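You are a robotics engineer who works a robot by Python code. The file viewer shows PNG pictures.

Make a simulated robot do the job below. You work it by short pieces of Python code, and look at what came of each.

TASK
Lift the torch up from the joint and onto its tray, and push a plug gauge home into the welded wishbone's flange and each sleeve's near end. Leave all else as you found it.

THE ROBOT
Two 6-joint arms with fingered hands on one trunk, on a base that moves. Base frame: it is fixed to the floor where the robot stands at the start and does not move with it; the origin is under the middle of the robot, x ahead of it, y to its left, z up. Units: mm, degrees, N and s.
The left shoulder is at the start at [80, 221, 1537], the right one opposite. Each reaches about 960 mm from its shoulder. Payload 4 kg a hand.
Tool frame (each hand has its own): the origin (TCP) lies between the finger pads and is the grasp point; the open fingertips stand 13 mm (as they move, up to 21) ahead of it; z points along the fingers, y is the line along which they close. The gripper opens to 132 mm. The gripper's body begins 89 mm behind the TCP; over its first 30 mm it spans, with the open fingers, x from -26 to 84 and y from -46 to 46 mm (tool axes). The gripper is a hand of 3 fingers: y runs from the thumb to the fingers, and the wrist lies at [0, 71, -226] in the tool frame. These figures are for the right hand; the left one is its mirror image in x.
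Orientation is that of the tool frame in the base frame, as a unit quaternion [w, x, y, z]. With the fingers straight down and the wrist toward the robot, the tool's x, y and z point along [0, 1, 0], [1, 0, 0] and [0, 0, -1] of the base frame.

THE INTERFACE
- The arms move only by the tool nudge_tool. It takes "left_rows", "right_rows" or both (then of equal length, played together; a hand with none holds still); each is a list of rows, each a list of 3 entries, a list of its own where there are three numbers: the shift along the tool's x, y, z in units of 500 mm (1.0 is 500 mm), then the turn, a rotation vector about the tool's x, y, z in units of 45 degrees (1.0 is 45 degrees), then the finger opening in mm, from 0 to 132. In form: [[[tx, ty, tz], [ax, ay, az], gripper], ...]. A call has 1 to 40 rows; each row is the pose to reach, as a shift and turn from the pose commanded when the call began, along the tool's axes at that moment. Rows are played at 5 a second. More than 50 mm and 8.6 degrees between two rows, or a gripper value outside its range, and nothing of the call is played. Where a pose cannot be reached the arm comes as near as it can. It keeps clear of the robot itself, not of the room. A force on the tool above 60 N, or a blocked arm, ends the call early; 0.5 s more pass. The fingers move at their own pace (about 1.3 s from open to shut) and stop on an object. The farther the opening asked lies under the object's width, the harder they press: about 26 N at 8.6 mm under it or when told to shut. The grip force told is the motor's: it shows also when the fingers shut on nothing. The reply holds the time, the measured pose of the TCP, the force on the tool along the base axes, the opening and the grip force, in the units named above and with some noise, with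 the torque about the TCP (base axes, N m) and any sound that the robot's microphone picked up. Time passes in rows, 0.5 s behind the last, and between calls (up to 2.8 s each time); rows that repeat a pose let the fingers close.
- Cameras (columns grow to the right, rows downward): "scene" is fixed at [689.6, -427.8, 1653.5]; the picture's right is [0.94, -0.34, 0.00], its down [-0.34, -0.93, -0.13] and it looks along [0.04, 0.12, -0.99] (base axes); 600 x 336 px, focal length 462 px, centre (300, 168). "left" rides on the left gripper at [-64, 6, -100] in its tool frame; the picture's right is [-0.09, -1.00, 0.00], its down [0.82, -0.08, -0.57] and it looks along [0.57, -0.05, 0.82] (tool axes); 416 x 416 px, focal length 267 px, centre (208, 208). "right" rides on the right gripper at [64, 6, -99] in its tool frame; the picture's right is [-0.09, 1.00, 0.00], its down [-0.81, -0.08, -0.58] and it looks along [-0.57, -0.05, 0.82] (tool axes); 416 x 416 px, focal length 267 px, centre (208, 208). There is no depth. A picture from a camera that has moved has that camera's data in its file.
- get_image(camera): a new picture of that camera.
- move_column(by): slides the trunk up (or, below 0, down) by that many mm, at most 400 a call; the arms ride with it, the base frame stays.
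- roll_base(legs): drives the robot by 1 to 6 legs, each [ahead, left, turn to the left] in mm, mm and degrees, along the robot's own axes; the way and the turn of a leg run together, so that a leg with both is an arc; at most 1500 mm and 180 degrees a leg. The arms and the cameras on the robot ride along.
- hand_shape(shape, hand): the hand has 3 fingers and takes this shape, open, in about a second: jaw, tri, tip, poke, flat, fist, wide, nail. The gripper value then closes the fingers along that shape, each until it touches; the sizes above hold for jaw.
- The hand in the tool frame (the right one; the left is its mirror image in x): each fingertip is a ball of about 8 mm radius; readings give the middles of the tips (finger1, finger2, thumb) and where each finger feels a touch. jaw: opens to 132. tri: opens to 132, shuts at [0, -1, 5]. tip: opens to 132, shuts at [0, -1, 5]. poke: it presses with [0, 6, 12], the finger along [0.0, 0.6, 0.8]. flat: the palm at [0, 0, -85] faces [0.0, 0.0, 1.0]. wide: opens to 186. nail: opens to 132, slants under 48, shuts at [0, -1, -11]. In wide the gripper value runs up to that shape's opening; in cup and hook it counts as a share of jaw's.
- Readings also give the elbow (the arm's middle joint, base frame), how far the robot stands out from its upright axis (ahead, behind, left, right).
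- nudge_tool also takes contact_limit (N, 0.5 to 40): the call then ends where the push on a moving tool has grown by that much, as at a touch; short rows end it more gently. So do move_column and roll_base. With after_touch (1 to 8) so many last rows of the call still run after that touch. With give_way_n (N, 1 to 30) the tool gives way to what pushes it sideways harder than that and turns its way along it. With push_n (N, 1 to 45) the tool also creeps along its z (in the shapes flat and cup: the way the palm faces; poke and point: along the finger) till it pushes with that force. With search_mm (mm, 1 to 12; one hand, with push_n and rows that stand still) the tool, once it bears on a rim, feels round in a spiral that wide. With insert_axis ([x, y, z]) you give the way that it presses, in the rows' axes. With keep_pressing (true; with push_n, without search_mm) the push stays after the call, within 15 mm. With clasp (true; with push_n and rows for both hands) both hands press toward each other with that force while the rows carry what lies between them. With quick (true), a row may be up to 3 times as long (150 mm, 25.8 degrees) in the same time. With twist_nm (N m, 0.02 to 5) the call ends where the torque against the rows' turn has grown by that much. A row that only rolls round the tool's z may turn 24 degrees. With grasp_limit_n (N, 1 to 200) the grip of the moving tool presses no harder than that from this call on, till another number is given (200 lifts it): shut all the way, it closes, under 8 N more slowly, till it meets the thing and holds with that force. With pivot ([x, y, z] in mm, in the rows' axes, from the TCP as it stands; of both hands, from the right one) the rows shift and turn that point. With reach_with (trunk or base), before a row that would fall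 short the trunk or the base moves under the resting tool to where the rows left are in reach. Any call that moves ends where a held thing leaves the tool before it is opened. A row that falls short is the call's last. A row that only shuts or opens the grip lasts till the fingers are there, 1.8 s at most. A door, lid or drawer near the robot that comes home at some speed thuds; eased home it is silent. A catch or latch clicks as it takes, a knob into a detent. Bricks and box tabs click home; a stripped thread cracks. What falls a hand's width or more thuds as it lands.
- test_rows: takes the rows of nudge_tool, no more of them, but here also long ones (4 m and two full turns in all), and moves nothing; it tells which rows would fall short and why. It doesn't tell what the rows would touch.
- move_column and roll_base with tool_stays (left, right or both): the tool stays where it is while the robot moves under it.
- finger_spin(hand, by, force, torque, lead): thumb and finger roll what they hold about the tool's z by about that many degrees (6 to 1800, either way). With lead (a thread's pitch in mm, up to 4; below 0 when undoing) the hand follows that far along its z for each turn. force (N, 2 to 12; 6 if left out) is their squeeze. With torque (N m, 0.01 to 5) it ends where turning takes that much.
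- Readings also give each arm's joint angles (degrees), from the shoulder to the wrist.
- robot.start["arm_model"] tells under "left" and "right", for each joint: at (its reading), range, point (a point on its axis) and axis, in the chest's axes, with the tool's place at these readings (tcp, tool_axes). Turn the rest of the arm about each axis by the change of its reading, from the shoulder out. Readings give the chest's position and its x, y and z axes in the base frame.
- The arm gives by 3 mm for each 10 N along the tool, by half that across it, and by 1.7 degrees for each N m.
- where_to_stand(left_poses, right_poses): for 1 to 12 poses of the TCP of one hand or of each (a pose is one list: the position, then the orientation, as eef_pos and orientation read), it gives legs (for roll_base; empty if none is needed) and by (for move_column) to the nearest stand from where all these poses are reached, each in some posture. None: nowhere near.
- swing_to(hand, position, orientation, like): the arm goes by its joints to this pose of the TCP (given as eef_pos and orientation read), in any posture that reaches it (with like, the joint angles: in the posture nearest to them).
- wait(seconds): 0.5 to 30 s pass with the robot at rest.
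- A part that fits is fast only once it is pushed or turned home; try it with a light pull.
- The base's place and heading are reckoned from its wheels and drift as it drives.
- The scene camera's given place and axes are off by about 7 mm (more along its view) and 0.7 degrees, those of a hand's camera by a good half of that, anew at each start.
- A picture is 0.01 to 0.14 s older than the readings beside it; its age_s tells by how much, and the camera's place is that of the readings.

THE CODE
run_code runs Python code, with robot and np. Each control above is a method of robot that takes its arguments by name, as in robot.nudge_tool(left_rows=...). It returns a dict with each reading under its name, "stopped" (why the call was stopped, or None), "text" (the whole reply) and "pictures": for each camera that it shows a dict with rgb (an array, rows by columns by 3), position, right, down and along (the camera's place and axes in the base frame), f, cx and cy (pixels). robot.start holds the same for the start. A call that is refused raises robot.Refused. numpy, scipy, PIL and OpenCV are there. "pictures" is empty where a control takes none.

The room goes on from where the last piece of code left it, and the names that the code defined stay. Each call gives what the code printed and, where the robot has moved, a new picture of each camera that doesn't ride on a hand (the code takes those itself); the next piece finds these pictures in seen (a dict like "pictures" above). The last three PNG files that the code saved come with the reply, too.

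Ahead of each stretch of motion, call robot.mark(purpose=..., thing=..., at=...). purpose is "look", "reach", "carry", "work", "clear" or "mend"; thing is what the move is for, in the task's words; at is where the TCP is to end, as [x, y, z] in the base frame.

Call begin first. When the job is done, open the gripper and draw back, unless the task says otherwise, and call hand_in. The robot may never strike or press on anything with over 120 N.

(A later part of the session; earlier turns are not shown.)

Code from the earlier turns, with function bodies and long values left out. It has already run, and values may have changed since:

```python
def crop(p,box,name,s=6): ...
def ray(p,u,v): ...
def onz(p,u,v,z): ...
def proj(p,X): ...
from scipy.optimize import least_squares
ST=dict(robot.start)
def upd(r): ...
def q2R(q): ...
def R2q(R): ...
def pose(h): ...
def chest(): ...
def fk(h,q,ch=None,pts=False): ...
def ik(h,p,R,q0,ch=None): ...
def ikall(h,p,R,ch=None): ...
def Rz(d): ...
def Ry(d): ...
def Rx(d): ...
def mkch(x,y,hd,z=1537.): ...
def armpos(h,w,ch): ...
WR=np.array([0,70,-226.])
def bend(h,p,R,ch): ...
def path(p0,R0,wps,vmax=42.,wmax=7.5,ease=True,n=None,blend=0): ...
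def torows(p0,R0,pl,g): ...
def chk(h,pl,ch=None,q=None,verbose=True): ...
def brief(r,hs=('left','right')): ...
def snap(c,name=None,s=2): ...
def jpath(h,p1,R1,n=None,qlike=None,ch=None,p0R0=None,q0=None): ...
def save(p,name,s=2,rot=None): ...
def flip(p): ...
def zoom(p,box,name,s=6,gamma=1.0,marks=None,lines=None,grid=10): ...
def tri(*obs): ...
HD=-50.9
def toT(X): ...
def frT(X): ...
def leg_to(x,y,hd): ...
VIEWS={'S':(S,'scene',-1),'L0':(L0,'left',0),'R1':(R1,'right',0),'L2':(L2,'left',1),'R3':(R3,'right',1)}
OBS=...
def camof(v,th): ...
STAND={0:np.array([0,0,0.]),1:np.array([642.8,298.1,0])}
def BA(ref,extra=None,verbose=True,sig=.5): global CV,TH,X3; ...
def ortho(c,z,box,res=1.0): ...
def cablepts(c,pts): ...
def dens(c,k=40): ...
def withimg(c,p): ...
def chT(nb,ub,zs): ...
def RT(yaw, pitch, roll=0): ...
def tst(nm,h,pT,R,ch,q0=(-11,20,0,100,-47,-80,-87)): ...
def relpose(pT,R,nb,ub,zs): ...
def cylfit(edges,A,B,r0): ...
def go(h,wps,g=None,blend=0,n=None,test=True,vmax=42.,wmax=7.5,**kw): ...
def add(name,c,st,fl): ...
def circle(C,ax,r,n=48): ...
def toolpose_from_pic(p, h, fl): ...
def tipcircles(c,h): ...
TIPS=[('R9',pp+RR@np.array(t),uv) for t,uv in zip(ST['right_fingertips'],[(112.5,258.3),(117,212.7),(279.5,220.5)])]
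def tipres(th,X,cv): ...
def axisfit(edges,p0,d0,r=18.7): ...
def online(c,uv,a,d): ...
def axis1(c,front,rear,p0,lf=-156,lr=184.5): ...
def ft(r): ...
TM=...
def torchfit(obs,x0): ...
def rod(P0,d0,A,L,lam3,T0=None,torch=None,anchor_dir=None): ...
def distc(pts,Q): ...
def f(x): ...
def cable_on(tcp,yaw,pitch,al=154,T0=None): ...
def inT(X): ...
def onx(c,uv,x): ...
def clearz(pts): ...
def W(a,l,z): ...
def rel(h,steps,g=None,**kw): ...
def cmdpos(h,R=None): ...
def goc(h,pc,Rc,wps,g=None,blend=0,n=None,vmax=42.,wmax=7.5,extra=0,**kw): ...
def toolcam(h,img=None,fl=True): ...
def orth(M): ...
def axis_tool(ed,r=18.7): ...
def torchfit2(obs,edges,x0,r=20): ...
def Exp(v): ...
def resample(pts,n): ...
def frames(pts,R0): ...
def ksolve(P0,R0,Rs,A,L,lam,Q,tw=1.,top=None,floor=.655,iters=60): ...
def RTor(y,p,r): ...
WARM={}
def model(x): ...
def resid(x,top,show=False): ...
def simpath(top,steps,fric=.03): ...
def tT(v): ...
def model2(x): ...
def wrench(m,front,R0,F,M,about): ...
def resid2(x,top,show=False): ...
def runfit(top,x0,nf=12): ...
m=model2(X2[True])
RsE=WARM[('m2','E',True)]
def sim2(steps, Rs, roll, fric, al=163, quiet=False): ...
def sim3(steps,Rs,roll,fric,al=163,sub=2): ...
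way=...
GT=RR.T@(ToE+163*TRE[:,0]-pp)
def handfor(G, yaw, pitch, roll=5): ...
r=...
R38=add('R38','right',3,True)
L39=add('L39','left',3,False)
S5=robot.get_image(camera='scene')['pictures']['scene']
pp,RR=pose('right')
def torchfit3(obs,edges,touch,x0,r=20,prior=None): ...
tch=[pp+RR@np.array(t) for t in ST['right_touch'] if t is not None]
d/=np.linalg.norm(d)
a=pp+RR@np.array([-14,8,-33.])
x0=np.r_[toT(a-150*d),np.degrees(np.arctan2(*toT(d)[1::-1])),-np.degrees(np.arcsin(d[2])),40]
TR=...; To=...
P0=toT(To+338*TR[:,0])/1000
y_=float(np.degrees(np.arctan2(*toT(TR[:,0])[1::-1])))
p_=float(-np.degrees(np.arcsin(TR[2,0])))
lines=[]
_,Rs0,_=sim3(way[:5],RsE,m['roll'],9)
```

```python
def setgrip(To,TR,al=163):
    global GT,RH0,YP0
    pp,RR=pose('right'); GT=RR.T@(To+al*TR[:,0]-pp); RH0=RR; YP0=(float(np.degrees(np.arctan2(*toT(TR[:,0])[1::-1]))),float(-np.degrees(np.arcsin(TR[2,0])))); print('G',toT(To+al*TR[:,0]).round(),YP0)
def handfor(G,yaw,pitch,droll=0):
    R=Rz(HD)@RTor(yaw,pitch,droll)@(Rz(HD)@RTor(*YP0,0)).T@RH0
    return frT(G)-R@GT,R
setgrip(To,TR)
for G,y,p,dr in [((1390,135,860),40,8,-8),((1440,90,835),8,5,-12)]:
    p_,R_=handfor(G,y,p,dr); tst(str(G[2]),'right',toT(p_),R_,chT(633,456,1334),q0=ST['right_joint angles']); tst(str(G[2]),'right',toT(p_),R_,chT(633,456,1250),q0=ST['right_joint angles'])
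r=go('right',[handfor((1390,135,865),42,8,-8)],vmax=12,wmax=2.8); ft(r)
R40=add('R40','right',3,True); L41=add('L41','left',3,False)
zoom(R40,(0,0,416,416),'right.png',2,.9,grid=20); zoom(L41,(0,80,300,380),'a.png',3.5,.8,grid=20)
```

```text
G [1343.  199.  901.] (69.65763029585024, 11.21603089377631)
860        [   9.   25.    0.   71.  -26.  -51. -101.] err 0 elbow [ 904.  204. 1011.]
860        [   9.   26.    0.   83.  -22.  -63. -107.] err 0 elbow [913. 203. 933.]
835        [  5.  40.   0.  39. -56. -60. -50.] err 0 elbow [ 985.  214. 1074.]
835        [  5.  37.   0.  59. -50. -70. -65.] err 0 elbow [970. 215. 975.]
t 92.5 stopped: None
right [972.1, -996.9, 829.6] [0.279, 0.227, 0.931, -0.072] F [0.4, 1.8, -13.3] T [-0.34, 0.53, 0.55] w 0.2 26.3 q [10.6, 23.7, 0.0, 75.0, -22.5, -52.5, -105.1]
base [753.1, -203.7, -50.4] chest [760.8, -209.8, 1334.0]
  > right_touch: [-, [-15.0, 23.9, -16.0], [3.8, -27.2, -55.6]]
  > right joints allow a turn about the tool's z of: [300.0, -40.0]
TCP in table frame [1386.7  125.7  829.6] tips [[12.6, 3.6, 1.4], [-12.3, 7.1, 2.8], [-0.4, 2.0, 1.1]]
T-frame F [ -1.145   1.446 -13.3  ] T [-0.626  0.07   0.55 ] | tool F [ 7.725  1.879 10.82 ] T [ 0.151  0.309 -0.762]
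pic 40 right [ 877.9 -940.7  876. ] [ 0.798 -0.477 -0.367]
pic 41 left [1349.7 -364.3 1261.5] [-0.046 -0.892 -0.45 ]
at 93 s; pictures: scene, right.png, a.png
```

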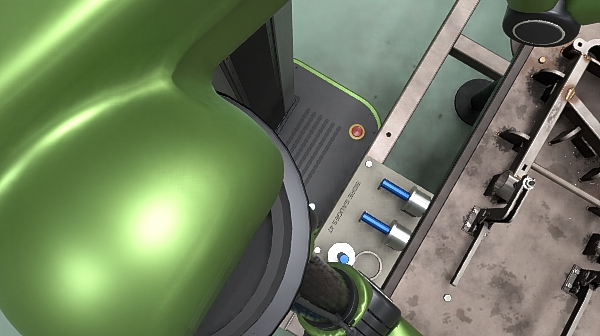

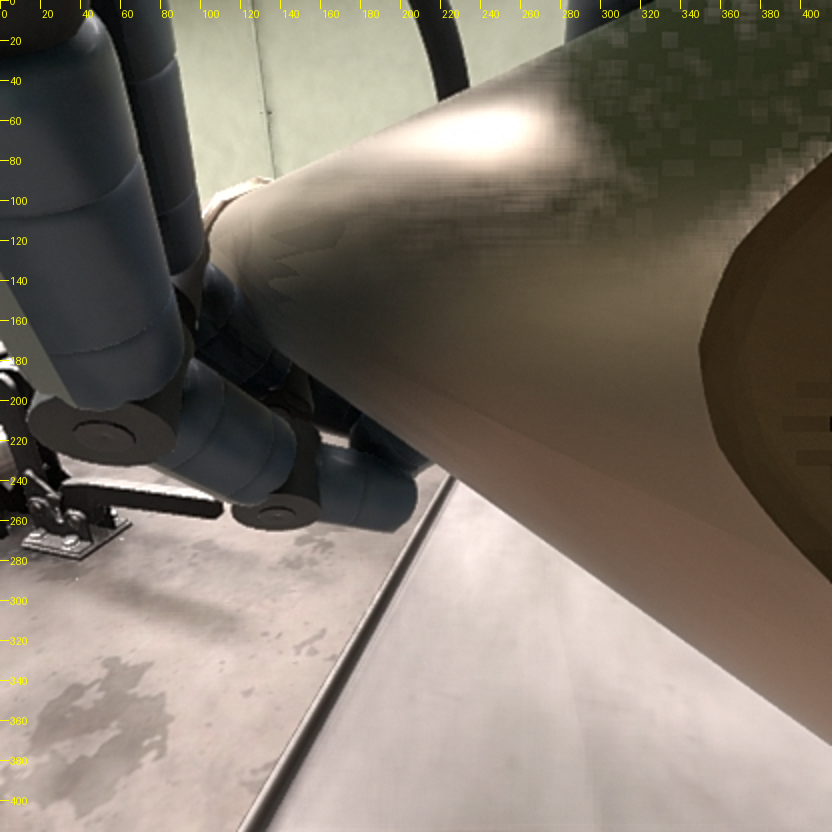

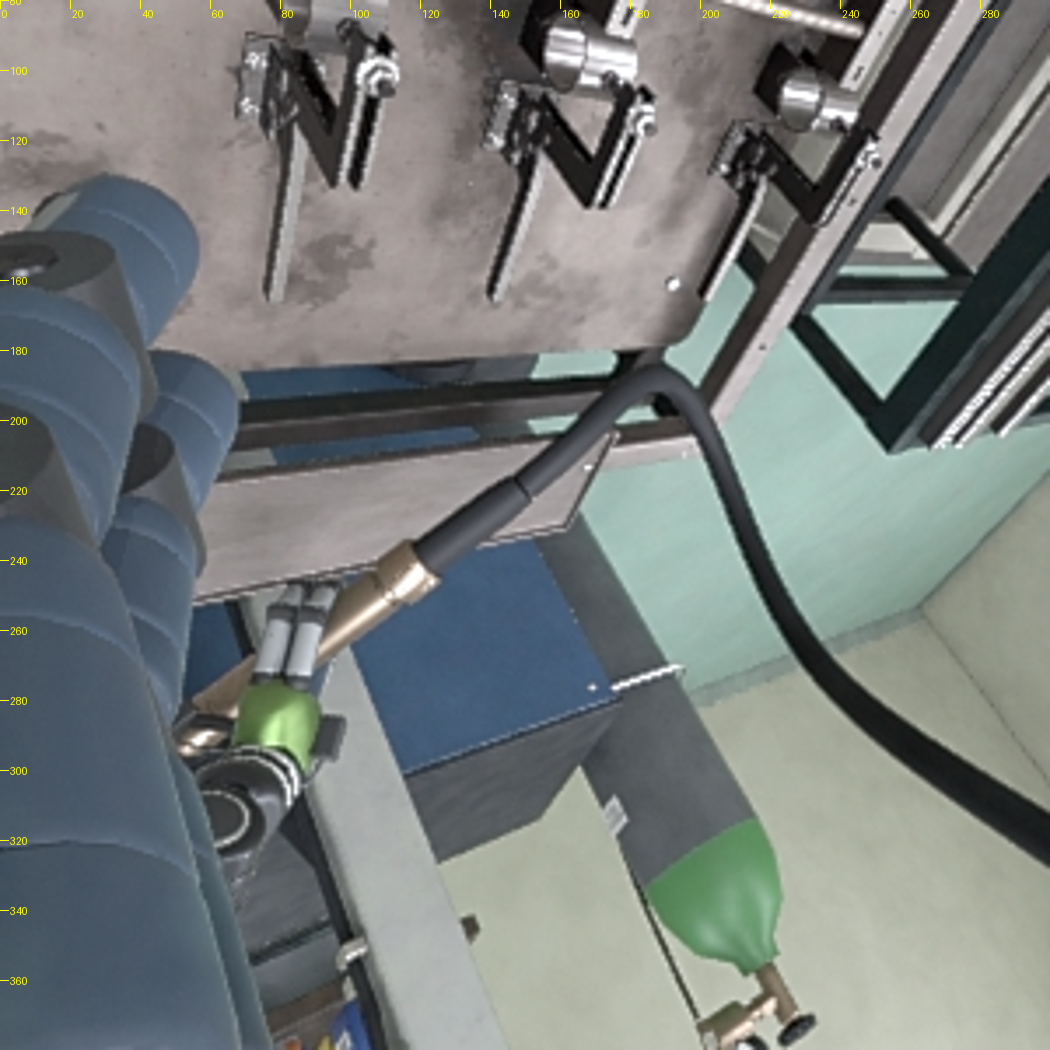

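```python
pp,RR=pose('right'); tch=[pp+RR@np.array(t) for t in ST['right_touch'] if t is not None]
To,TR=torchfit3([('relief',L41,(149.5,219.5)),('collar',L41,(121.5,240))],[(R40,140,88),(R40,320,3),(R40,150,182),(R40,412,370)],tch,[1270,25,875,43,0,20])
print('dir tool',RR.T@TR[:,0], 'along of touches',[(t-To)@TR[:,0] for t in tch]); setgrip(To,TR)
P0=toT(To+338*TR[:,0])/1000; lines=[]; Rs=Rs0
uv=np.array([(165,205),(178,192),(188,187),(198,193),(206,215),(216,245),(235,273),(265,298),(298,319)],float)
for ro in (50,35,20,5,-10,-25):
    R0=RTor(*YP0,ro); pts,F,M,Rs,E=ksolve(P0,R0,Rs,m['A'],m['L'],m['lam'],m['Q'],m['tw'],m['top']); U=np.array([proj(L41,frT(q*1000)) for q in pts[:16]])
    print(ro,[x.round(2) for x in wrench(m,toT(To),R0,F,M,toT(pp))],np.linalg.norm(distc(U,uv),axis=1).round()); WARM['now',ro]=Rs
# tray
zoom(L39,(50,190,200,270),'a.png',7,.9)
zoom(R38,(230,270,416,416),'b.png',5,1.3); zoom(R40,(100,220,260,416),'c.png',4,1.3)
```

```text
front [1277.6   24.2  872.1] yaw,pitch(rear down +),roll [45.4  1.9 20. ] [ 0.4 -0.5 -0.9 -0.1 -0.2  0.1  0.1 -0.4  0.6 -0.2 -0. ]
dir tool [-0.756  0.376  0.536] along of touches [np.float64(161.93883861681718), np.float64(107.28876198325084)]
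G [1392.  140.  867.] (45.44394303253403, 1.9085719014893163)
50 [array([ -0.77,   2.07, -13.45]), array([-0.57, -0.06,  0.67])] [1. 1. 1. 5. 5. 5. 3. 1. 2.]
35 [array([ -0.61,   1.77, -14.04]), array([-0.64,  0.12,  0.56])] [1. 2. 2. 3. 2. 4. 4. 2. 4.]
20 [array([ -0.44,   1.49, -14.59]), array([-0.69,  0.31,  0.44])] [1. 4. 4. 2. 1. 2. 6. 5. 6.]
5 [array([ -0.26,   1.22, -15.07]), array([-0.72,  0.48,  0.32])] [2. 5. 5. 2. 5. 1. 9. 8. 9.]
-10 [array([ -0.05,   0.97, -15.48]), array([-0.73,  0.64,  0.18])] [ 2.  7.  7.  4.  7.  2. 13. 15. 16.]
-25 [array([  0.21,   0.75, -15.75]), array([-0.69,  0.73,  0.02])] [ 3.  9. 11.  6.  7.  2. 21. 28. 28.]
at 93 s; pictures: a.png, b.png, c.png
```

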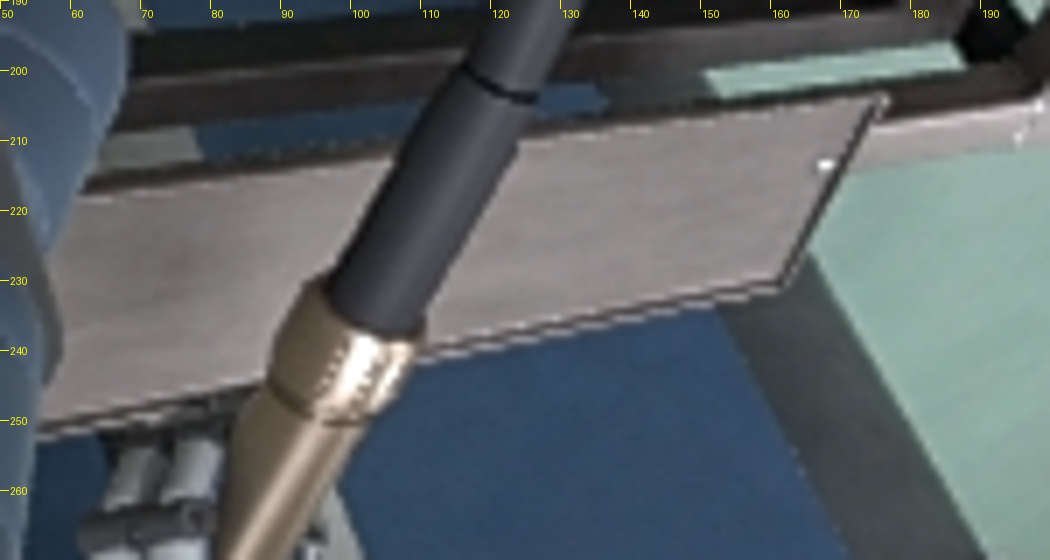

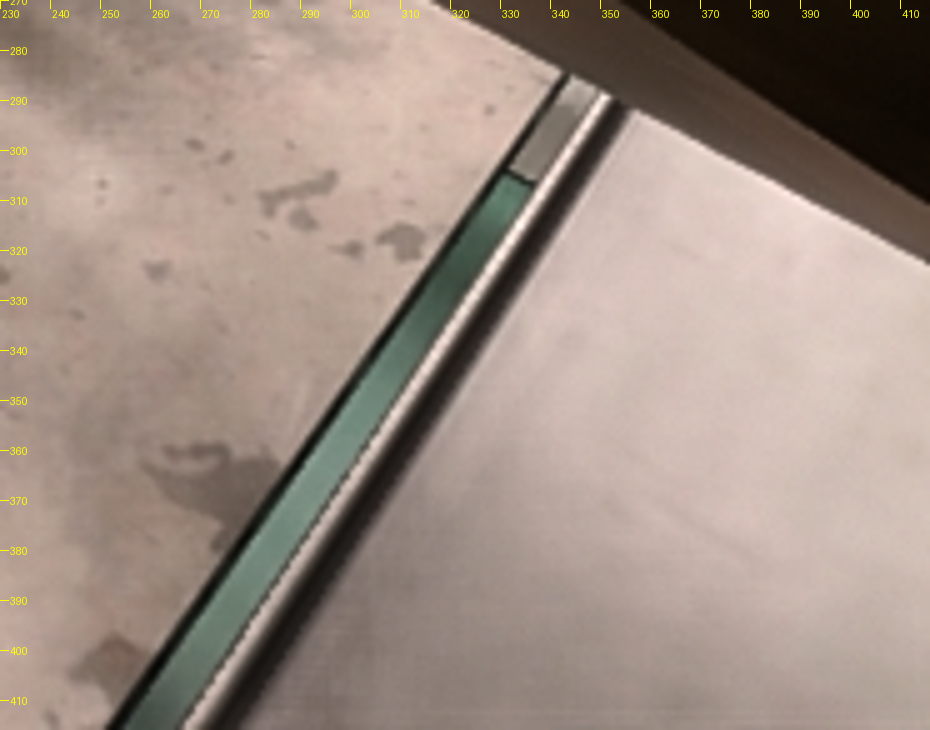

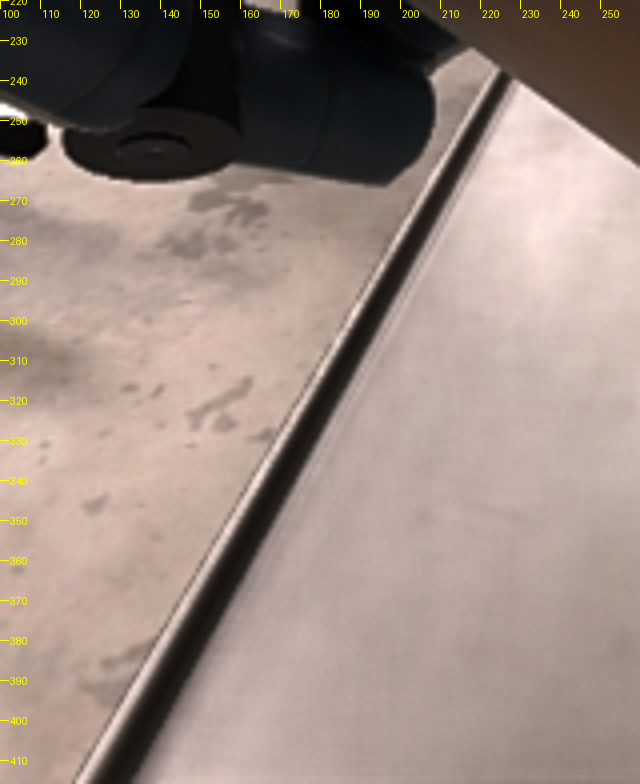

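```python
OBS['lever2'].update(L41=(78,165.7),L37=(57.7,120.3),R38=(152.5,311.5),R40=(109.5,252))
OBS['lever3']=dict(L41=(141,165.7),L37=(117,126),R3=(237.5,265.5),L2=(322.3,269.7))
OBS['boltD']=dict(L41=(192,161),L37=(168.8,129.3),R3=(233.8,249.5),L2=(301,254.5),R36=(355.3,272))
OBS['trayFL']=dict(L39=(176.5,204),R3=(266,236)); OBS['trayFR']=dict(L39=(161.5,231.5),R3=(301,233.3)); OBS['trayBolt']=dict(L39=(167.8,213.5),R3=(279.5,237.3))
OBS['clamp2Top']=dict(L41=(109,101.5),L37=(78,52.3),L2=(286,272),R3=(172,273))
OBS['slot2']=dict(L39=(102,66),L37=(71.8,22.5),R22=(379.5,365),L2=(272,289.7))
OBS['spinM']['R22']=(100,340); OBS['levM']['R22']=(173.5,144); OBS['hole_r1']['R22']=(76.5,110.3)
ALLV=dict(VIEWS)
def BA2(ref,**k):
    global VIEWS,CV
    ALLV.update(VIEWS); used={v for o in OBS.values() for v in o}|{t[0] for t in TIPS}
    VIEWS={v:ALLV[v] for v in ALLV if v in used}
    BA(ref,extra=tipres,**k); VIEWS=dict(ALLV); CV={v:camof(v,TH) for v in VIEWS}
BA2(3,verbose=False); print({k:TH[k].round(2) for k in TH if k not in VIEWS})
for n in ['lever2','lever3','boltD','trayFL','trayFR','trayBolt','clamp2Top','slot2','sl1','sl2','gaugeUp','boltA','railhole','hole_r1']: print('%-10s'%n,toT(X3[n]).round(1),{v:round(float(np.linalg.norm(proj(CV[v],X3[n])-uv)),1) for v,uv in OBS[n].items()})
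for z in (724,728,732):
    print(z,'left rim top',[toT(onz(CV[v],*uv,z)).round() for v,uv in [('R38',(350.5,289)),('R38',(268,414)),('R40',(223.5,238)),('R40',(121.5,414)),('L39',(64,215.7))]],'\n   floor edge',[toT(onz(CV[v],*uv,z)).round() for v,uv in [('R38',(357,292)),('R38',(279,414)),('R40',(228.5,240)),('R40',(134,414))]],'\n   right',[toT(onz(CV[v],*uv,z)).round() for v,uv in [('L39',(57,252.3)),('R3',(415,344)),('R3',(344.5,352))]])
```

```text
{'scene': array([-0.58, 10.01, -6.17, -1.19,  0.24,  0.01]), 'left': array([-1.17,  0.58,  0.95, -0.35,  0.34, -0.02]), 'right': array([-5.83,  3.08, -3.14,  0.11,  0.14, -0.02]), 'st0': array([ 9.25, -5.09,  0.7 ]), 'st1': array([ 3.57, -4.5 , -0.21]), 'st2': array([-0.81, -2.36,  0.06])}
lever2     [1370.   321.7  692.9] {'R1': 1.0, 'L2': 1.0, 'R3': 0.2, 'L41': 2.0, 'L37': 2.1, 'R38': 9.7, 'R40': 162.6}
lever3     [1545.8  322.2  697.3] {'L41': 0.3, 'L37': 0.6, 'R3': 0.4, 'L2': 0.1}
boltD      [1791.3  299.6  646.5] {'L41': 0.5, 'L37': 0.5, 'R3': 0.1, 'L2': 0.5, 'R36': 0.5}
trayFL     [1733.   156.6  732.5] {'L39': 0.0, 'R3': 0.0}
trayFR     [1725.4   -5.1  737.8] {'L39': 0.2, 'R3': 0.2}
trayBolt   [1720.8   97.   726.7] {'L39': 0.0, 'R3': 0.0}
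clamp2Top  [1359.5  563.5  791. ] {'L41': 0.8, 'L37': 0.3, 'L2': 1.2, 'R3': 2.0}
slot2      [1359.6  600.8  726.1] {'L39': 0.2, 'L37': 0.4, 'R22': 0.1, 'L2': 0.6}
sl1        [1098.5  558.8  697.8] {'R1': 0.5, 'L0': 0.5, 'L2': 0.2, 'R3': 0.3}
sl2        [1344.9  559.1  697.9] {'R1': 0.1, 'L2': 0.1, 'R3': 0.2}
gaugeUp    [887.  252.1 817.8] {'S': 0.3, 'R1': 0.3, 'R3': 0.4}
boltA      [1141.4  294.8  640.3] {'S': 0.1, 'R1': 0.2, 'R3': 0.3, 'L2': 0.0}
railhole   [846.3 515.6 718. ] {'S': 0.2, 'R1': 0.4, 'L0': 0.8}
hole_r1    [1365.8 1119.3  721.7] {'L2': 0.7, 'L6': 0.6, 'R7': 0.5, 'R22': 0.1}
724 left rim top [array([1488.,  163.,  724.]), array([1350.,  163.,  724.]), array([1559.,  167.,  724.]), array([1353.,  164.,  724.]), array([1339.,  160.,  724.])] 
   floor edge [array([1488.,  157.,  724.]), array([1355.,  157.,  724.]), array([1555.,  160.,  724.]), array([1355.,  158.,  724.])] 
   right [array([1338.,  -24.,  724.]), array([1079.,  -19.,  724.]), array([1075.,  152.,  724.])]
728 left rim top [array([1484.,  162.,  728.]), array([1348.,  161.,  728.]), array([1552.,  165.,  728.]), array([1351.,  162.,  728.]), array([1338.,  165.,  728.])] 
   floor edge [array([1484.,  156.,  728.]), array([1353.,  156.,  728.]), array([1548.,  158.,  728.]), array([1353.,  156.,  728.])] 
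   right [array([1336.,  -18.,  728.]), array([1076.,  -15.,  728.]), array([1071.,  154.,  728.])]
732 left rim top [array([1480.,  161.,  732.]), array([1347.,  160.,  732.]), array([1545.,  163.,  732.]), array([1349.,  160.,  732.]), array([1336.,  169.,  732.])] 
   floor edge [array([1480.,  155.,  732.]), array([1351.,  155.,  732.]), array([1541.,  156.,  732.]), array([1351.,  154.,  732.])] 
   right [array([1335.,  -12.,  732.]), array([1072.,  -11.,  732.]), array([1068.,  157.,  732.])]
at 93 s; pictures: none, as the robot has not moved
```

```python
OBS['lever3'].update(R38=OBS['lever2'].pop('R38'),R40=OBS['lever2'].pop('R40'))
BA2(3,verbose=False); print({k:TH[k].round(2) for k in TH if k not in VIEWS})
for n in ['lever2','lever3','boltD','trayFL','trayFR','trayBolt','sl1','sl2','gaugeUp']: print('%-10s'%n,toT(X3[n]).round(1),{v:round(float(np.linalg.norm(proj(CV[v],X3[n])-uv)),1) for v,uv in OBS[n].items()})
z=731; print([toT(onz(CV[v],*uv,z)).round() for v,uv in [('R38',(350.5,289)),('R38',(268,414)),('R40',(223.5,238)),('R40',(121.5,414)),('L39',(64,215.7)),('L39',(57,252.3)),('R3',(415,344)),('R3',(344.5,352))]])
RsN=WARM['now',35]
way=[((1392,140,867),45,2),((1415,115,860),32,2),((1435,90,855),20,2),((1445,70,850),8,2),((1450,70,850),-4,2),((1450,70,850),-15,2)]
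for fr in (.25,.4,.55):
    print('friction',fr); pts,Rs,ro=sim3(way,RsN,38,fr,sub=1)
```

```text
{'scene': array([-1.98, 10.6 , -2.26, -1.09,  0.18,  0.34]), 'left': array([-1.25,  0.64,  1.88, -0.28,  0.06,  0.09]), 'right': array([-5.  ,  3.03, -1.26,  0.21, -0.08,  0.17]), 'st0': array([13.93,  2.12,  0.65]), 'st1': array([ 5.56,  0.99, -0.26]), 'st2': array([-1.37,  0.5 , -0.04])}
lever2     [1356.7  326.5  696.3] {'R1': 0.2, 'L2': 0.6, 'R3': 0.1, 'L41': 0.3, 'L37': 0.1}
lever3     [1538.2  323.1  694.1] {'L41': 0.7, 'L37': 0.2, 'R3': 0.4, 'L2': 0.7, 'R38': 122.6, 'R40': 0.5}
boltD      [1785.5  298.2  643.5] {'L41': 0.3, 'L37': 0.1, 'R3': 0.4, 'L2': 0.3, 'R36': 0.2}
trayFL     [1726.9  157.1  728.2] {'L39': 0.0, 'R3': 0.0}
trayFR     [1718.9   -4.6  732.9] {'L39': 0.2, 'R3': 0.2}
trayBolt   [1714.6   97.6  722.3] {'L39': 0.0, 'R3': 0.1}
sl1        [1092.7  561.9  698.8] {'R1': 0.6, 'L0': 0.5, 'L2': 0.2, 'R3': 0.3}
sl2        [1337.9  561.   698.4] {'R1': 0.1, 'L2': 0.2, 'R3': 0.1}
gaugeUp    [880.5 258.6 819.6] {'S': 0.2, 'R1': 0.3, 'R3': 0.4}
[array([1480.,  162.,  731.]), array([1347.,  162.,  731.]), array([1549.,  162.,  731.]), array([1352.,  161.,  731.]), array([1331.,  173.,  731.]), array([1328.,   -6.,  731.]), array([1064.,   -5.,  731.]), array([1061.,  161.,  731.])]
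friction 0.25
(1392, 140, 867) 45 roll 38 Fc [-0.6  1.8 -2.3] T [-0.25  0.28  0.56] low [1708.  283.  792.] umin 193 hand 338 self 218 E 11.13
(1415, 115, 860) 32 roll 8 Fc [-0.3  1.6 -2.9] T [-0.24  0.38  0.35] low [1710.  226.  833.] umin 103 hand 300 self 221 E 11.25
(1435, 90, 855) 20 roll -17 Fc [-0.1  1.3 -3.2] T [-0.24  0.39  0.21] low [1675.  166.  845.] umin 61 hand 284 self 225 E 11.33
(1445, 70, 850) 8 roll -47 Fc [ 0.   0.7 -3.5] T [-0.24  0.44  0.09] low [1618.   94.  844.] umin 68 hand 309 self 237 E 11.33
(1450, 70, 850) -4 roll -102 Fc [-0.2  0.4 -3. ] T [-0.24  0.49  0.1 ] low [1702.   61.  839.] umin 58 hand 435 self 270 E 11.14
(1450, 70, 850) -15 roll -102 Fc [-0.4  0.7 -2.8] T [-0.23  0.34  0.22] low [1696.   15.  841.] umin 15 hand 402 self 266 E 11.17
friction 0.4
(1392, 140, 867) 45 roll 38 Fc [-0.6  1.8 -2.3] T [-0.25  0.28  0.56] low [1708.  283.  792.] umin 193 hand 338 self 218 E 11.13
(1415, 115, 860) 32 roll 33 Fc [-0.6  2.3 -1.9] T [-0.39  0.14  0.56] low [1706.  227.  818.] umin 96 hand 300 self 209 E 11.30
(1435, 90, 855) 20 roll 3 Fc [-0.4  1.9 -2.5] T [-0.37  0.23  0.37] low [1675.  165.  843.] umin 39 hand 283 self 220 E 11.36
(1445, 70, 850) 8 roll -17 Fc [-0.3  1.7 -2.7] T [-0.38  0.2   0.29] low [1696.   95.  843.] umin -2 hand 279 self 228 E 11.40
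(1450, 70, 850) -4 roll -27 Fc [-0.2  1.7 -2.7] T [-0.4   0.1   0.28] low [1624.   58.  844.] umin -32 hand 269 self 233 E 11.43
(1450, 70, 850) -15 roll -37 Fc [-0.2  1.6 -2.6] T [-0.39  0.03  0.28] low [1619.   25.  844.] umin -62 hand 264 self 238 E 11.45
friction 0.55
(1392, 140, 867) 45 roll 38 Fc [-0.6  1.8 -2.3] T [-0.25  0.28  0.56] low [1708.  283.  792.] umin 193 hand 338 self 218 E 11.13
(1415, 115, 860) 32 roll 38 Fc [-0.7  2.4 -1.7] T [-0.42  0.09  0.6 ] low [1705.  227.  816.] umin 96 hand 299 self 206 E 11.32
(1435, 90, 855) 20 roll 28 Fc [-0.7  2.7 -1.5] T [-0.53 -0.01  0.57] low [1745.  131.  833.] umin 23 hand 277 self 209 E 11.47
(1445, 70, 850) 8 roll 3 Fc [-0.5  2.3 -2. ] T [-0.52  0.02  0.43] low [1696.   93.  841.] umin -28 hand 271 self 222 E 11.48
(1450, 70, 850) -4 roll -7 Fc [-0.4  2.4 -2. ] T [-0.53 -0.09  0.38] low [1624.   58.  844.] umin -64 hand 253 self 227 E 11.52
(1450, 70, 850) -15 roll -12 Fc [-0.4  2.6 -1.8] T [-0.54 -0.21  0.36] low [1619.   25.  844.] umin -98 hand 238 self 232 E 11.56
at 93 s; pictures: none, as the robot has not moved
```

```python
OBS['lever2']['R38']=OBS['lever3'].pop('R38'); BA2(3,verbose=False)
for G,y,p,dr in [((1440,80,858),10,4,-20),((1440,80,858),10,4,-45)]:
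    p_,R_=handfor(G,y,p,dr); tst(str(G[2]),'right',toT(p_),R_,chT(633,456,1334),q0=ST['right_joint angles']); tst(str(G[2]),'right',toT(p_),R_,chT(633,456,1250),q0=ST['right_joint angles']); print('   wrist',toT(p_+R_@WR).round())
r=go('right',[handfor((1435,80,858),12,4,-22)],vmax=12,wmax=3.); ft(r)
R42=add('R42','right',3,True); L43=add('L43','left',3,False)
zoom(R42,(0,0,416,416),'right.png',2,.9,grid=20); zoom(L43,(0,80,300,380),'a.png',3.5,.8,grid=20)
```

```text
858        [  2.  42.   0.  35. -73. -66. -45.] err 0 elbow [ 991.  225. 1080.]
858        [  2.  37.   0.  57. -67. -72. -63.] err 0 elbow [972. 225. 977.]
   wrist [1315.  211.  967.]
858        [   0.   47.    0.   12. -104.  -74.  -22.] err 15 elbow [1016.  236. 1110.]
858        [ -0.  37.   0.  45. -97. -71. -45.] err 0 elbow [971. 237. 976.]
   wrist [1305.  238.  894.]
t 96.2 stopped: None
right [943.6, -1066.8, 828.0] [0.198, 0.414, 0.828, -0.321] F [1.1, 0.5, -15.0] T [-0.2, 0.79, 0.27] w 0.2 25.4 q [2.9, 35.5, 0.0, 46.4, -73.8, -65.2, -50.4]
base [753.1, -203.7, -50.4] chest [761.6, -210.9, 1334.3]
  > right_touch: [-, [-14.2, 28.3, -25.2], [5.4, -26.2, -53.9]]
  > right joints allow a turn about the tool's z of: [260.0, -80.0]
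TCP in table frame [1423.    59.5  828. ] tips [[12.6, 3.6, 1.4], [-11.8, 6.7, 2.2], [0.0, 1.7, 1.1]]
T-frame F [  0.306   1.169 -15.   ] T [-0.739  0.343  0.27 ] | tool F [ 8.555  6.639 10.45 ] T [ 0.397  0.094 -0.755]
pic 42 right [ 904.6 -959.5  855.7] [ 0.338 -0.914 -0.225]
pic 43 left [1349.7 -364.4 1261.4] [-0.046 -0.892 -0.45 ]
at 96 s; pictures: scene, right.png, a.png
```

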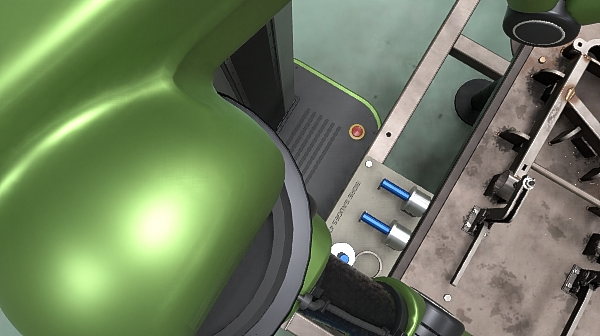

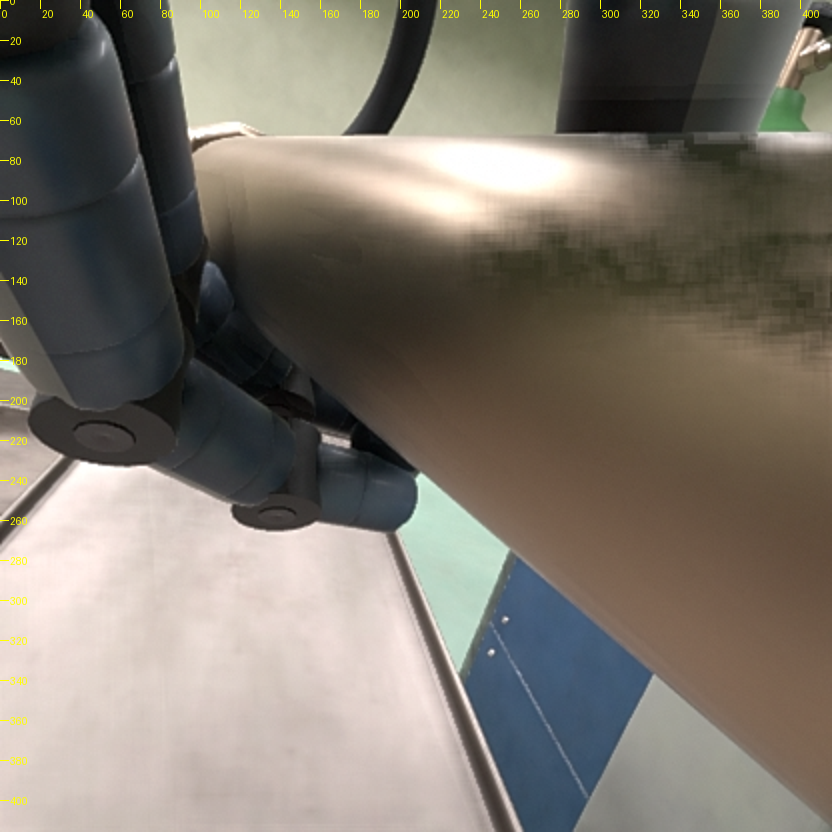

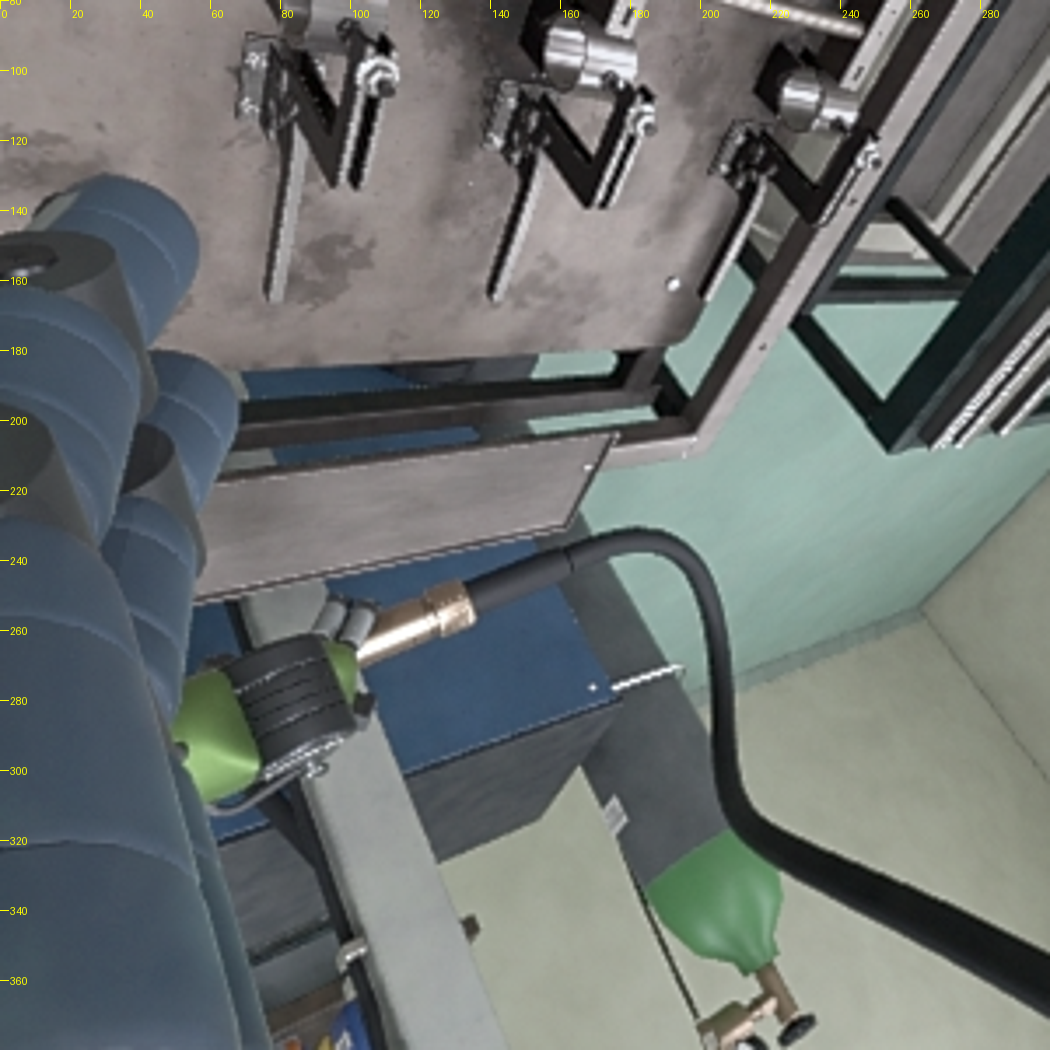

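```python
pp,RR=pose('right'); tch=[pp+RR@np.array(t) for t in ST['right_touch'] if t is not None]
To,TR=torchfit3([('relief',L43,(162.5,240)),('collar',L43,(133.5,251.5))],[(R42,140,68),(R42,410,67),(R42,160,185),(R42,410,410)],tch,[1275,40,865,16,0,0])
print('dir tool',RR.T@TR[:,0], 'along of touches',[(t-To)@TR[:,0] for t in tch]); setgrip(To,TR)
P0=toT(To+338*TR[:,0])/1000; Rs=RsN
uv=np.array([(178,234),(192,237),(203,252),(206,285),(211,312),(225,325),(260,343),(298,362)],float); uv2=np.array([(182,66),(200,35),(210,3)],float)
for ro in (15,0,-15,-30,-45,-60):
    R0=RTor(*YP0,ro); pts,F,M,Rs,E=ksolve(P0,R0,Rs,m['A'],m['L'],m['lam'],m['Q'],m['tw'],m['top']); U=np.array([proj(L43,frT(q*1000)) for q in pts[:16]]); U2=np.array([proj(R42,frT(q*1000)) for q in pts[:7]])
    print(ro,[x.round(2) for x in wrench(m,toT(To),R0,F,M,toT(pp))],np.linalg.norm(distc(U,uv),axis=1).round(),np.linalg.norm(distc(U2,uv2),axis=1).round(),'about axis %.2f'%(wrench(m,toT(To),R0,F,M,toT(To))[1]@R0[:,0])); WARM['now',ro]=Rs
Fm=toT(ST['right_force']); Tm=toT(ST['right_ft_torque']); print('measured about axis',(Tm+np.cross(toT(pp-To)/1000,Fm))@toT(TR[:,0]))
print('hand y',toT(RR[:,1]),'z',toT(RR[:,2]))
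```

```text
front [1282.1   32.7  856.4] yaw,pitch(rear down +),roll [19.7 -1.6  0. ] [ 0.3 -0.  -0.2  0.1 -0.  -0.2 -1.  -0.   0.3 -0.8  0. ]
dir tool [-0.8    0.452  0.394] along of touches [np.float64(155.04959597186127), np.float64(103.41507067973353)]
G [1436.   88.  861.] (19.697081039292257, -1.5508266743903125)
15 [array([ -0.4 ,   2.25, -13.77]), array([-0.91,  0.15,  0.46])] [ 1.  2.  6. 11.  1.  3.  1.  6.] [19. 18. 13.] about axis -0.41
0 [array([ -0.22,   1.8 , -14.29]), array([-0.86,  0.31,  0.33])] [1. 1. 3. 6. 2. 3. 2. 3.] [ 6. 10. 11.] about axis -0.32
-15 [array([ -0.03,   1.37, -14.72]), array([-0.8 ,  0.44,  0.2 ])] [1. 1. 0. 2. 1. 5. 5. 2.] [10.  3.  3.] about axis -0.23
-30 [array([  0.13,   0.96, -15.06]), array([-0.74,  0.54,  0.08])] [ 1.  1.  3.  4.  3. 10. 11. 10.] [30. 25. 21.] about axis -0.15
-45 [array([  0.28,   0.56, -15.3 ]), array([-0.7 ,  0.61, -0.04])] [ 1.  1.  6. 11. 12. 22. 26. 26.] [53. 56. 51.] about axis -0.10
-60 [array([  0.4 ,   0.17, -15.45]), array([-0.69,  0.65, -0.14])] [ 1.  2. 10.  2. 21. 34. 53. 54.] [84. 89. 94.] about axis -0.09
measured about axis -0.20603504612179194
hand y [ 0.163  0.915 -0.368] z [ 0.579 -0.391 -0.715]
at 96 s; pictures: none, as the robot has not moved
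```

```python
RsN=WARM['now',-15]
way=[((1436,88,861),20,-1)]+[((1440,75,865),y,2) for y in (10,0,-10,-20)]+[((1440,75,850),-8,2),((1440,80,820),-6,4)]
for fr in (.2,.26):
    print('friction',fr); pts,RsX,ro=sim3(way,RsN,-12,fr,sub=1)
    if fr==.2: RsFl=RsX
def rest(roll,Rs,tip=(1100,70),chord=2):
    # torch on nozzle tip and collar; returns total energy
    tipL=np.array([-183,81.7,0]); col=np.array([220,0,0.])
    def f(x):
        R=RTor(x[0],x[1],roll); v=R@(col-tipL); return [v[2]-(746-733),np.degrees(np.arctan2(v[1],v[0]))-chord]
    x=least_squares(f,[0,5]).x; R0=RTor(x[0],x[1],roll); front=np.array([*tip,733.])-R0@tipL
    pts,F,M,Rs,E=ksolve((front+338*R0[:,0])/1000,R0,Rs,m['A'],m['L'],m['lam'],m['Q'],m['tw'],m['top'],floor=.5)
    Fp,Tp=wrench(m,front,R0,F,M,front+220*R0[:,0])
    return E*m['w']+m['W']*(front+R0@[m['xc'],m['yc'],0])[2]/1000,Rs,x,front,Fp,Tp,pts
Rs=RsFl
for ro in (-90,-105,-120,-135,-150,-165,-175):
    E,Rs,x,front,Fp,Tp,pts=rest(ro,Rs); print(ro,'E %.3f'%E,'yaw,pitch',x.round(1),'front',front.round(),'F',Fp.round(1),'Tz %.2f'%Tp[2],(pts[:4]*1000).round().tolist())
```

```text
friction 0.2
(1436, 88, 861) 20 roll -22 Fc [ 0.   1.2 -3.3] T [-0.19  0.4   0.14] low [1600.  148.  864.] umin 54 hand 261 self 223 E 11.39
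(1440, 75, 865) 10 roll -47 Fc [ 0.1  0.6 -3.6] T [-0.2   0.47  0.05] low [1612.  105.  859.] umin 77 hand 294 self 233 E 11.38
(1440, 75, 865) 0 roll -117 Fc [-0.2  0.3 -3. ] T [-0.17  0.52  0.03] low [1692.   84.  850.] umin 75 hand 457 self 274 E 11.10
(1440, 75, 865) -10 roll -117 Fc [-0.3  0.6 -2.7] T [-0.16  0.4   0.15] low [1690.   43.  852.] umin 43 hand 429 self 271 E 11.11
(1440, 75, 865) -20 roll -117 Fc [-0.4  0.9 -2.5] T [-0.15  0.27  0.26] low [1681.    2.  854.] umin 2 hand 400 self 268 E 11.15
(1440, 75, 850) -8 roll -117 Fc [-0.3  0.6 -2.7] T [-0.15  0.39  0.15] low [1691.   51.  837.] umin 51 hand 432 self 271 E 11.07
(1440, 80, 820) -6 roll -117 Fc [-0.4  0.7 -2.5] T [-0.11  0.31  0.19] low [1691.   66.  800.] umin 62 hand 430 self 272 E 10.96
friction 0.26
(1436, 88, 861) 20 roll -12 Fc [-0.1  1.4 -3.1] T [-0.25  0.34  0.22] low [1677.  163.  864.] umin 41 hand 263 self 221 E 11.39
(1440, 75, 865) 10 roll -32 Fc [-0.   1.1 -3.3] T [-0.25  0.36  0.15] low [1690.  110.  859.] umin 32 hand 277 self 229 E 11.39
(1440, 75, 865) 0 roll -47 Fc [-0.   0.8 -3.4] T [-0.26  0.36  0.12] low [1615.   75.  859.] umin 29 hand 288 self 235 E 11.40
(1440, 75, 865) -10 roll -102 Fc [-0.3  0.5 -3. ] T [-0.26  0.46  0.13] low [1690.   40.  854.] umin 40 hand 424 self 268 E 11.19
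(1440, 75, 865) -20 roll -102 Fc [-0.4  0.8 -2.8] T [-0.24  0.33  0.23] low [1681.   -1.  857.] umin -1 hand 393 self 265 E 11.22
(1440, 75, 850) -8 roll -102 Fc [-0.2  0.5 -3. ] T [-0.24  0.46  0.13] low [1691.   49.  839.] umin 49 hand 427 self 269 E 11.14
(1440, 80, 820) -6 roll -102 Fc [-0.3  0.6 -2.8] T [-0.21  0.38  0.16] low [1691.   63.  801.] umin 62 hand 426 self 270 E 11.02
-90 E 19.447 yaw,pitch [2.  9.6] front [1294.   77.  783.] F [ -0.5   1.  -13.8] Tz 0.26 [[1627.0, 88.0, 726.0], [1704.0, 99.0, 717.0], [1774.0, 127.0, 737.0], [1818.0, 170.0, 785.0]]
-105 E 19.417 yaw,pitch [-0.9  9.3] front [1294.   88.  781.] F [ -0.6   1.1 -13.5] Tz 0.28 [[1627.0, 82.0, 727.0], [1704.0, 93.0, 717.0], [1772.0, 127.0, 733.0], [1812.0, 180.0, 775.0]]
-120 E 19.406 yaw,pitch [-3.7  8.1] front [1293.   98.  777.] F [ -0.6   1.2 -13.1] Tz 0.30 [[1627.0, 77.0, 729.0], [1704.0, 87.0, 720.0], [1770.0, 127.0, 732.0], [1806.0, 186.0, 767.0]]
-135 E 19.417 yaw,pitch [-6.1  6.3] front [1293.  108.  770.] F [ -0.7   1.3 -12.7] Tz 0.33 [[1627.0, 72.0, 733.0], [1704.0, 81.0, 724.0], [1767.0, 126.0, 732.0], [1800.0, 190.0, 761.0]]
-150 E 19.453 yaw,pitch [-7.9  3.9] front [1293.  115.  761.] F [ -0.8   1.4 -12.3] Tz 0.36 [[1627.0, 68.0, 738.0], [1704.0, 76.0, 729.0], [1766.0, 124.0, 732.0], [1794.0, 193.0, 756.0]]
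-165 E 19.513 yaw,pitch [-9.1  1.2] front [1294.  119.  750.] F [ -0.8   1.6 -11.9] Tz 0.39 [[1627.0, 66.0, 744.0], [1704.0, 73.0, 736.0], [1764.0, 123.0, 734.0], [1789.0, 195.0, 752.0]]
-175 E 19.568 yaw,pitch [-9.4 -0.8] front [1294.  120.  743.] F [ -0.9   1.7 -11.7] Tz 0.41 [[1627.0, 65.0, 748.0], [1704.0, 72.0, 740.0], [1763.0, 123.0, 736.0], [1786.0, 196.0, 750.0]]
at 96 s; pictures: none, as the robot has not moved
```

```python
for zs in (1334,1270,1220):
  for G,y,p,dr in [((1440,75,865),-10,3,0),((1440,75,865),-10,3,10),((1440,95,790),-6,6,22),((1440,95,775),-6,6,25)]:
    p_,R_=handfor(G,y,p,dr); tst('%d %d %d'%(zs,G[2],dr),'right',toT(p_),R_,chT(633,456,zs),q0=ST['right_joint angles'])
```

```text
1334 865 0 [ -0.  56.   0.  12. -69. -88. -31.] err 41 elbow [1046.  239. 1157.]
1334 865 10 [  1.  58.   0.  12. -60. -85. -33.] err 30 elbow [1051.  229. 1167.]
1334 790 22 [  3.  54.   0.  12. -50. -76. -36.] err 46 elbow [1040.  221. 1147.]
1334 775 25 [  3.  53.   0.  12. -48. -74. -37.] err 50 elbow [1037.  217. 1143.]
1270 865 0 [ -1.  60.   0.  12. -69. -93. -36.] err 19 elbow [1059.  241. 1120.]
1270 865 10 [  1.  62.   0.  12. -60. -90. -38.] err 9 elbow [1063.  231. 1131.]
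1270 790 22 [  2.  59.   0.  12. -50. -82. -40.] err 21 elbow [1054.  223. 1110.]
1270 775 25 [  3.  58.   0.  12. -47. -80. -40.] err 25 elbow [1052.  218. 1105.]
1220 865 0 [ -1.  64.   0.  12. -69. -96. -40.] err 4 elbow [1068.  242. 1092.]
1220 865 10 [  1.  59.   0.  27. -61. -97. -48.] err 0 elbow [1055.  231. 1061.]
1220 790 22 [  2.  63.   0.  12. -49. -86. -44.] err 5 elbow [1064.  223. 1083.]
1220 775 25 [  3.  62.   0.  12. -47. -84. -44.] err 8 elbow [1062.  219. 1078.]
at 96 s; pictures: none, as the robot has not moved
```

```python
r=upd(robot.roll_base(legs=[[70,0,0]],tool_stays='right')); brief(r,('right',)); ft(r); print(toT([*r['robot x, y, heading'][:2],0]),toT(pose('right')[0]))
STAND[4]=np.array([*r['robot x, y, heading'][:2],0])
if not r['stopped']:
    r=go('right',[handfor((1440,78,865),-10,3,0)],vmax=12,wmax=2.5); ft(r)
R44=add('R44','right',4,True); L45=add('L45','left',4,False)
zoom(R44,(0,0,416,416),'right.png',2,.9,grid=20); zoom(L45,(0,80,300,380),'a.png',3.5,.8,grid=20)
```

```text
t 98.4 stopped: None
right [943.2, -1070.5, 825.7] [0.199, 0.415, 0.828, -0.32] F [0.1, 0.9, -14.5] T [-0.21, 0.84, 0.24] w 0.2 26.0 q [3.4, 21.0, 0.0, 69.8, -69.9, -67.5, -59.8]
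base [804.4, -259.3, -51.0] chest [807.2, -267.6, 1332.9]
  > right_touch: [-, [-14.1, 28.2, -25.0], [4.7, -26.8, -52.8]]
T-frame F [ -0.635   0.645 -14.5  ] T [-0.784  0.367  0.24 ] | tool F [9.078 5.777 9.762] T [ 0.449  0.12  -0.769]
[708.544 460.717   0.   ] [1425.611   56.829  825.7  ]
t 102.4 stopped: None
right [937.4, -1058.5, 835.4] [0.07, 0.61, 0.709, -0.347] F [0.4, -0.4, -15.6] T [0.02, 0.85, 0.22] w 0.2 26.2 q [-1.0, 40.1, 0.0, 40.5, -69.9, -98.1, -43.6]
base [804.3, -259.2, -51.0] chest [808.0, -266.7, 1334.3]
  > right_touch: [-, [-14.1, 30.4, -33.9], [5.5, -26.5, -54.3]]
  > right joints allow a turn about the tool's z of: [230.0, -110.0]
TCP in table frame [1412.6   59.9  835.4] tips [[12.6, 3.6, 1.4], [-12.2, 4.9, 2.1], [0.9, 2.0, 0.8]]
T-frame F [  0.563   0.058 -15.6  ] T [-0.647  0.552  0.22 ] | tool F [ 7.727  6.702 11.792] T [ 0.574 -0.058 -0.662]
pic 44 right [ 960.6 -948.8  872.9] [-0.173 -0.941 -0.292]
pic 45 left [1396.5 -420.9 1262.3] [-0.047 -0.892 -0.449]
at 102 s; pictures: scene, right.png, a.png
```

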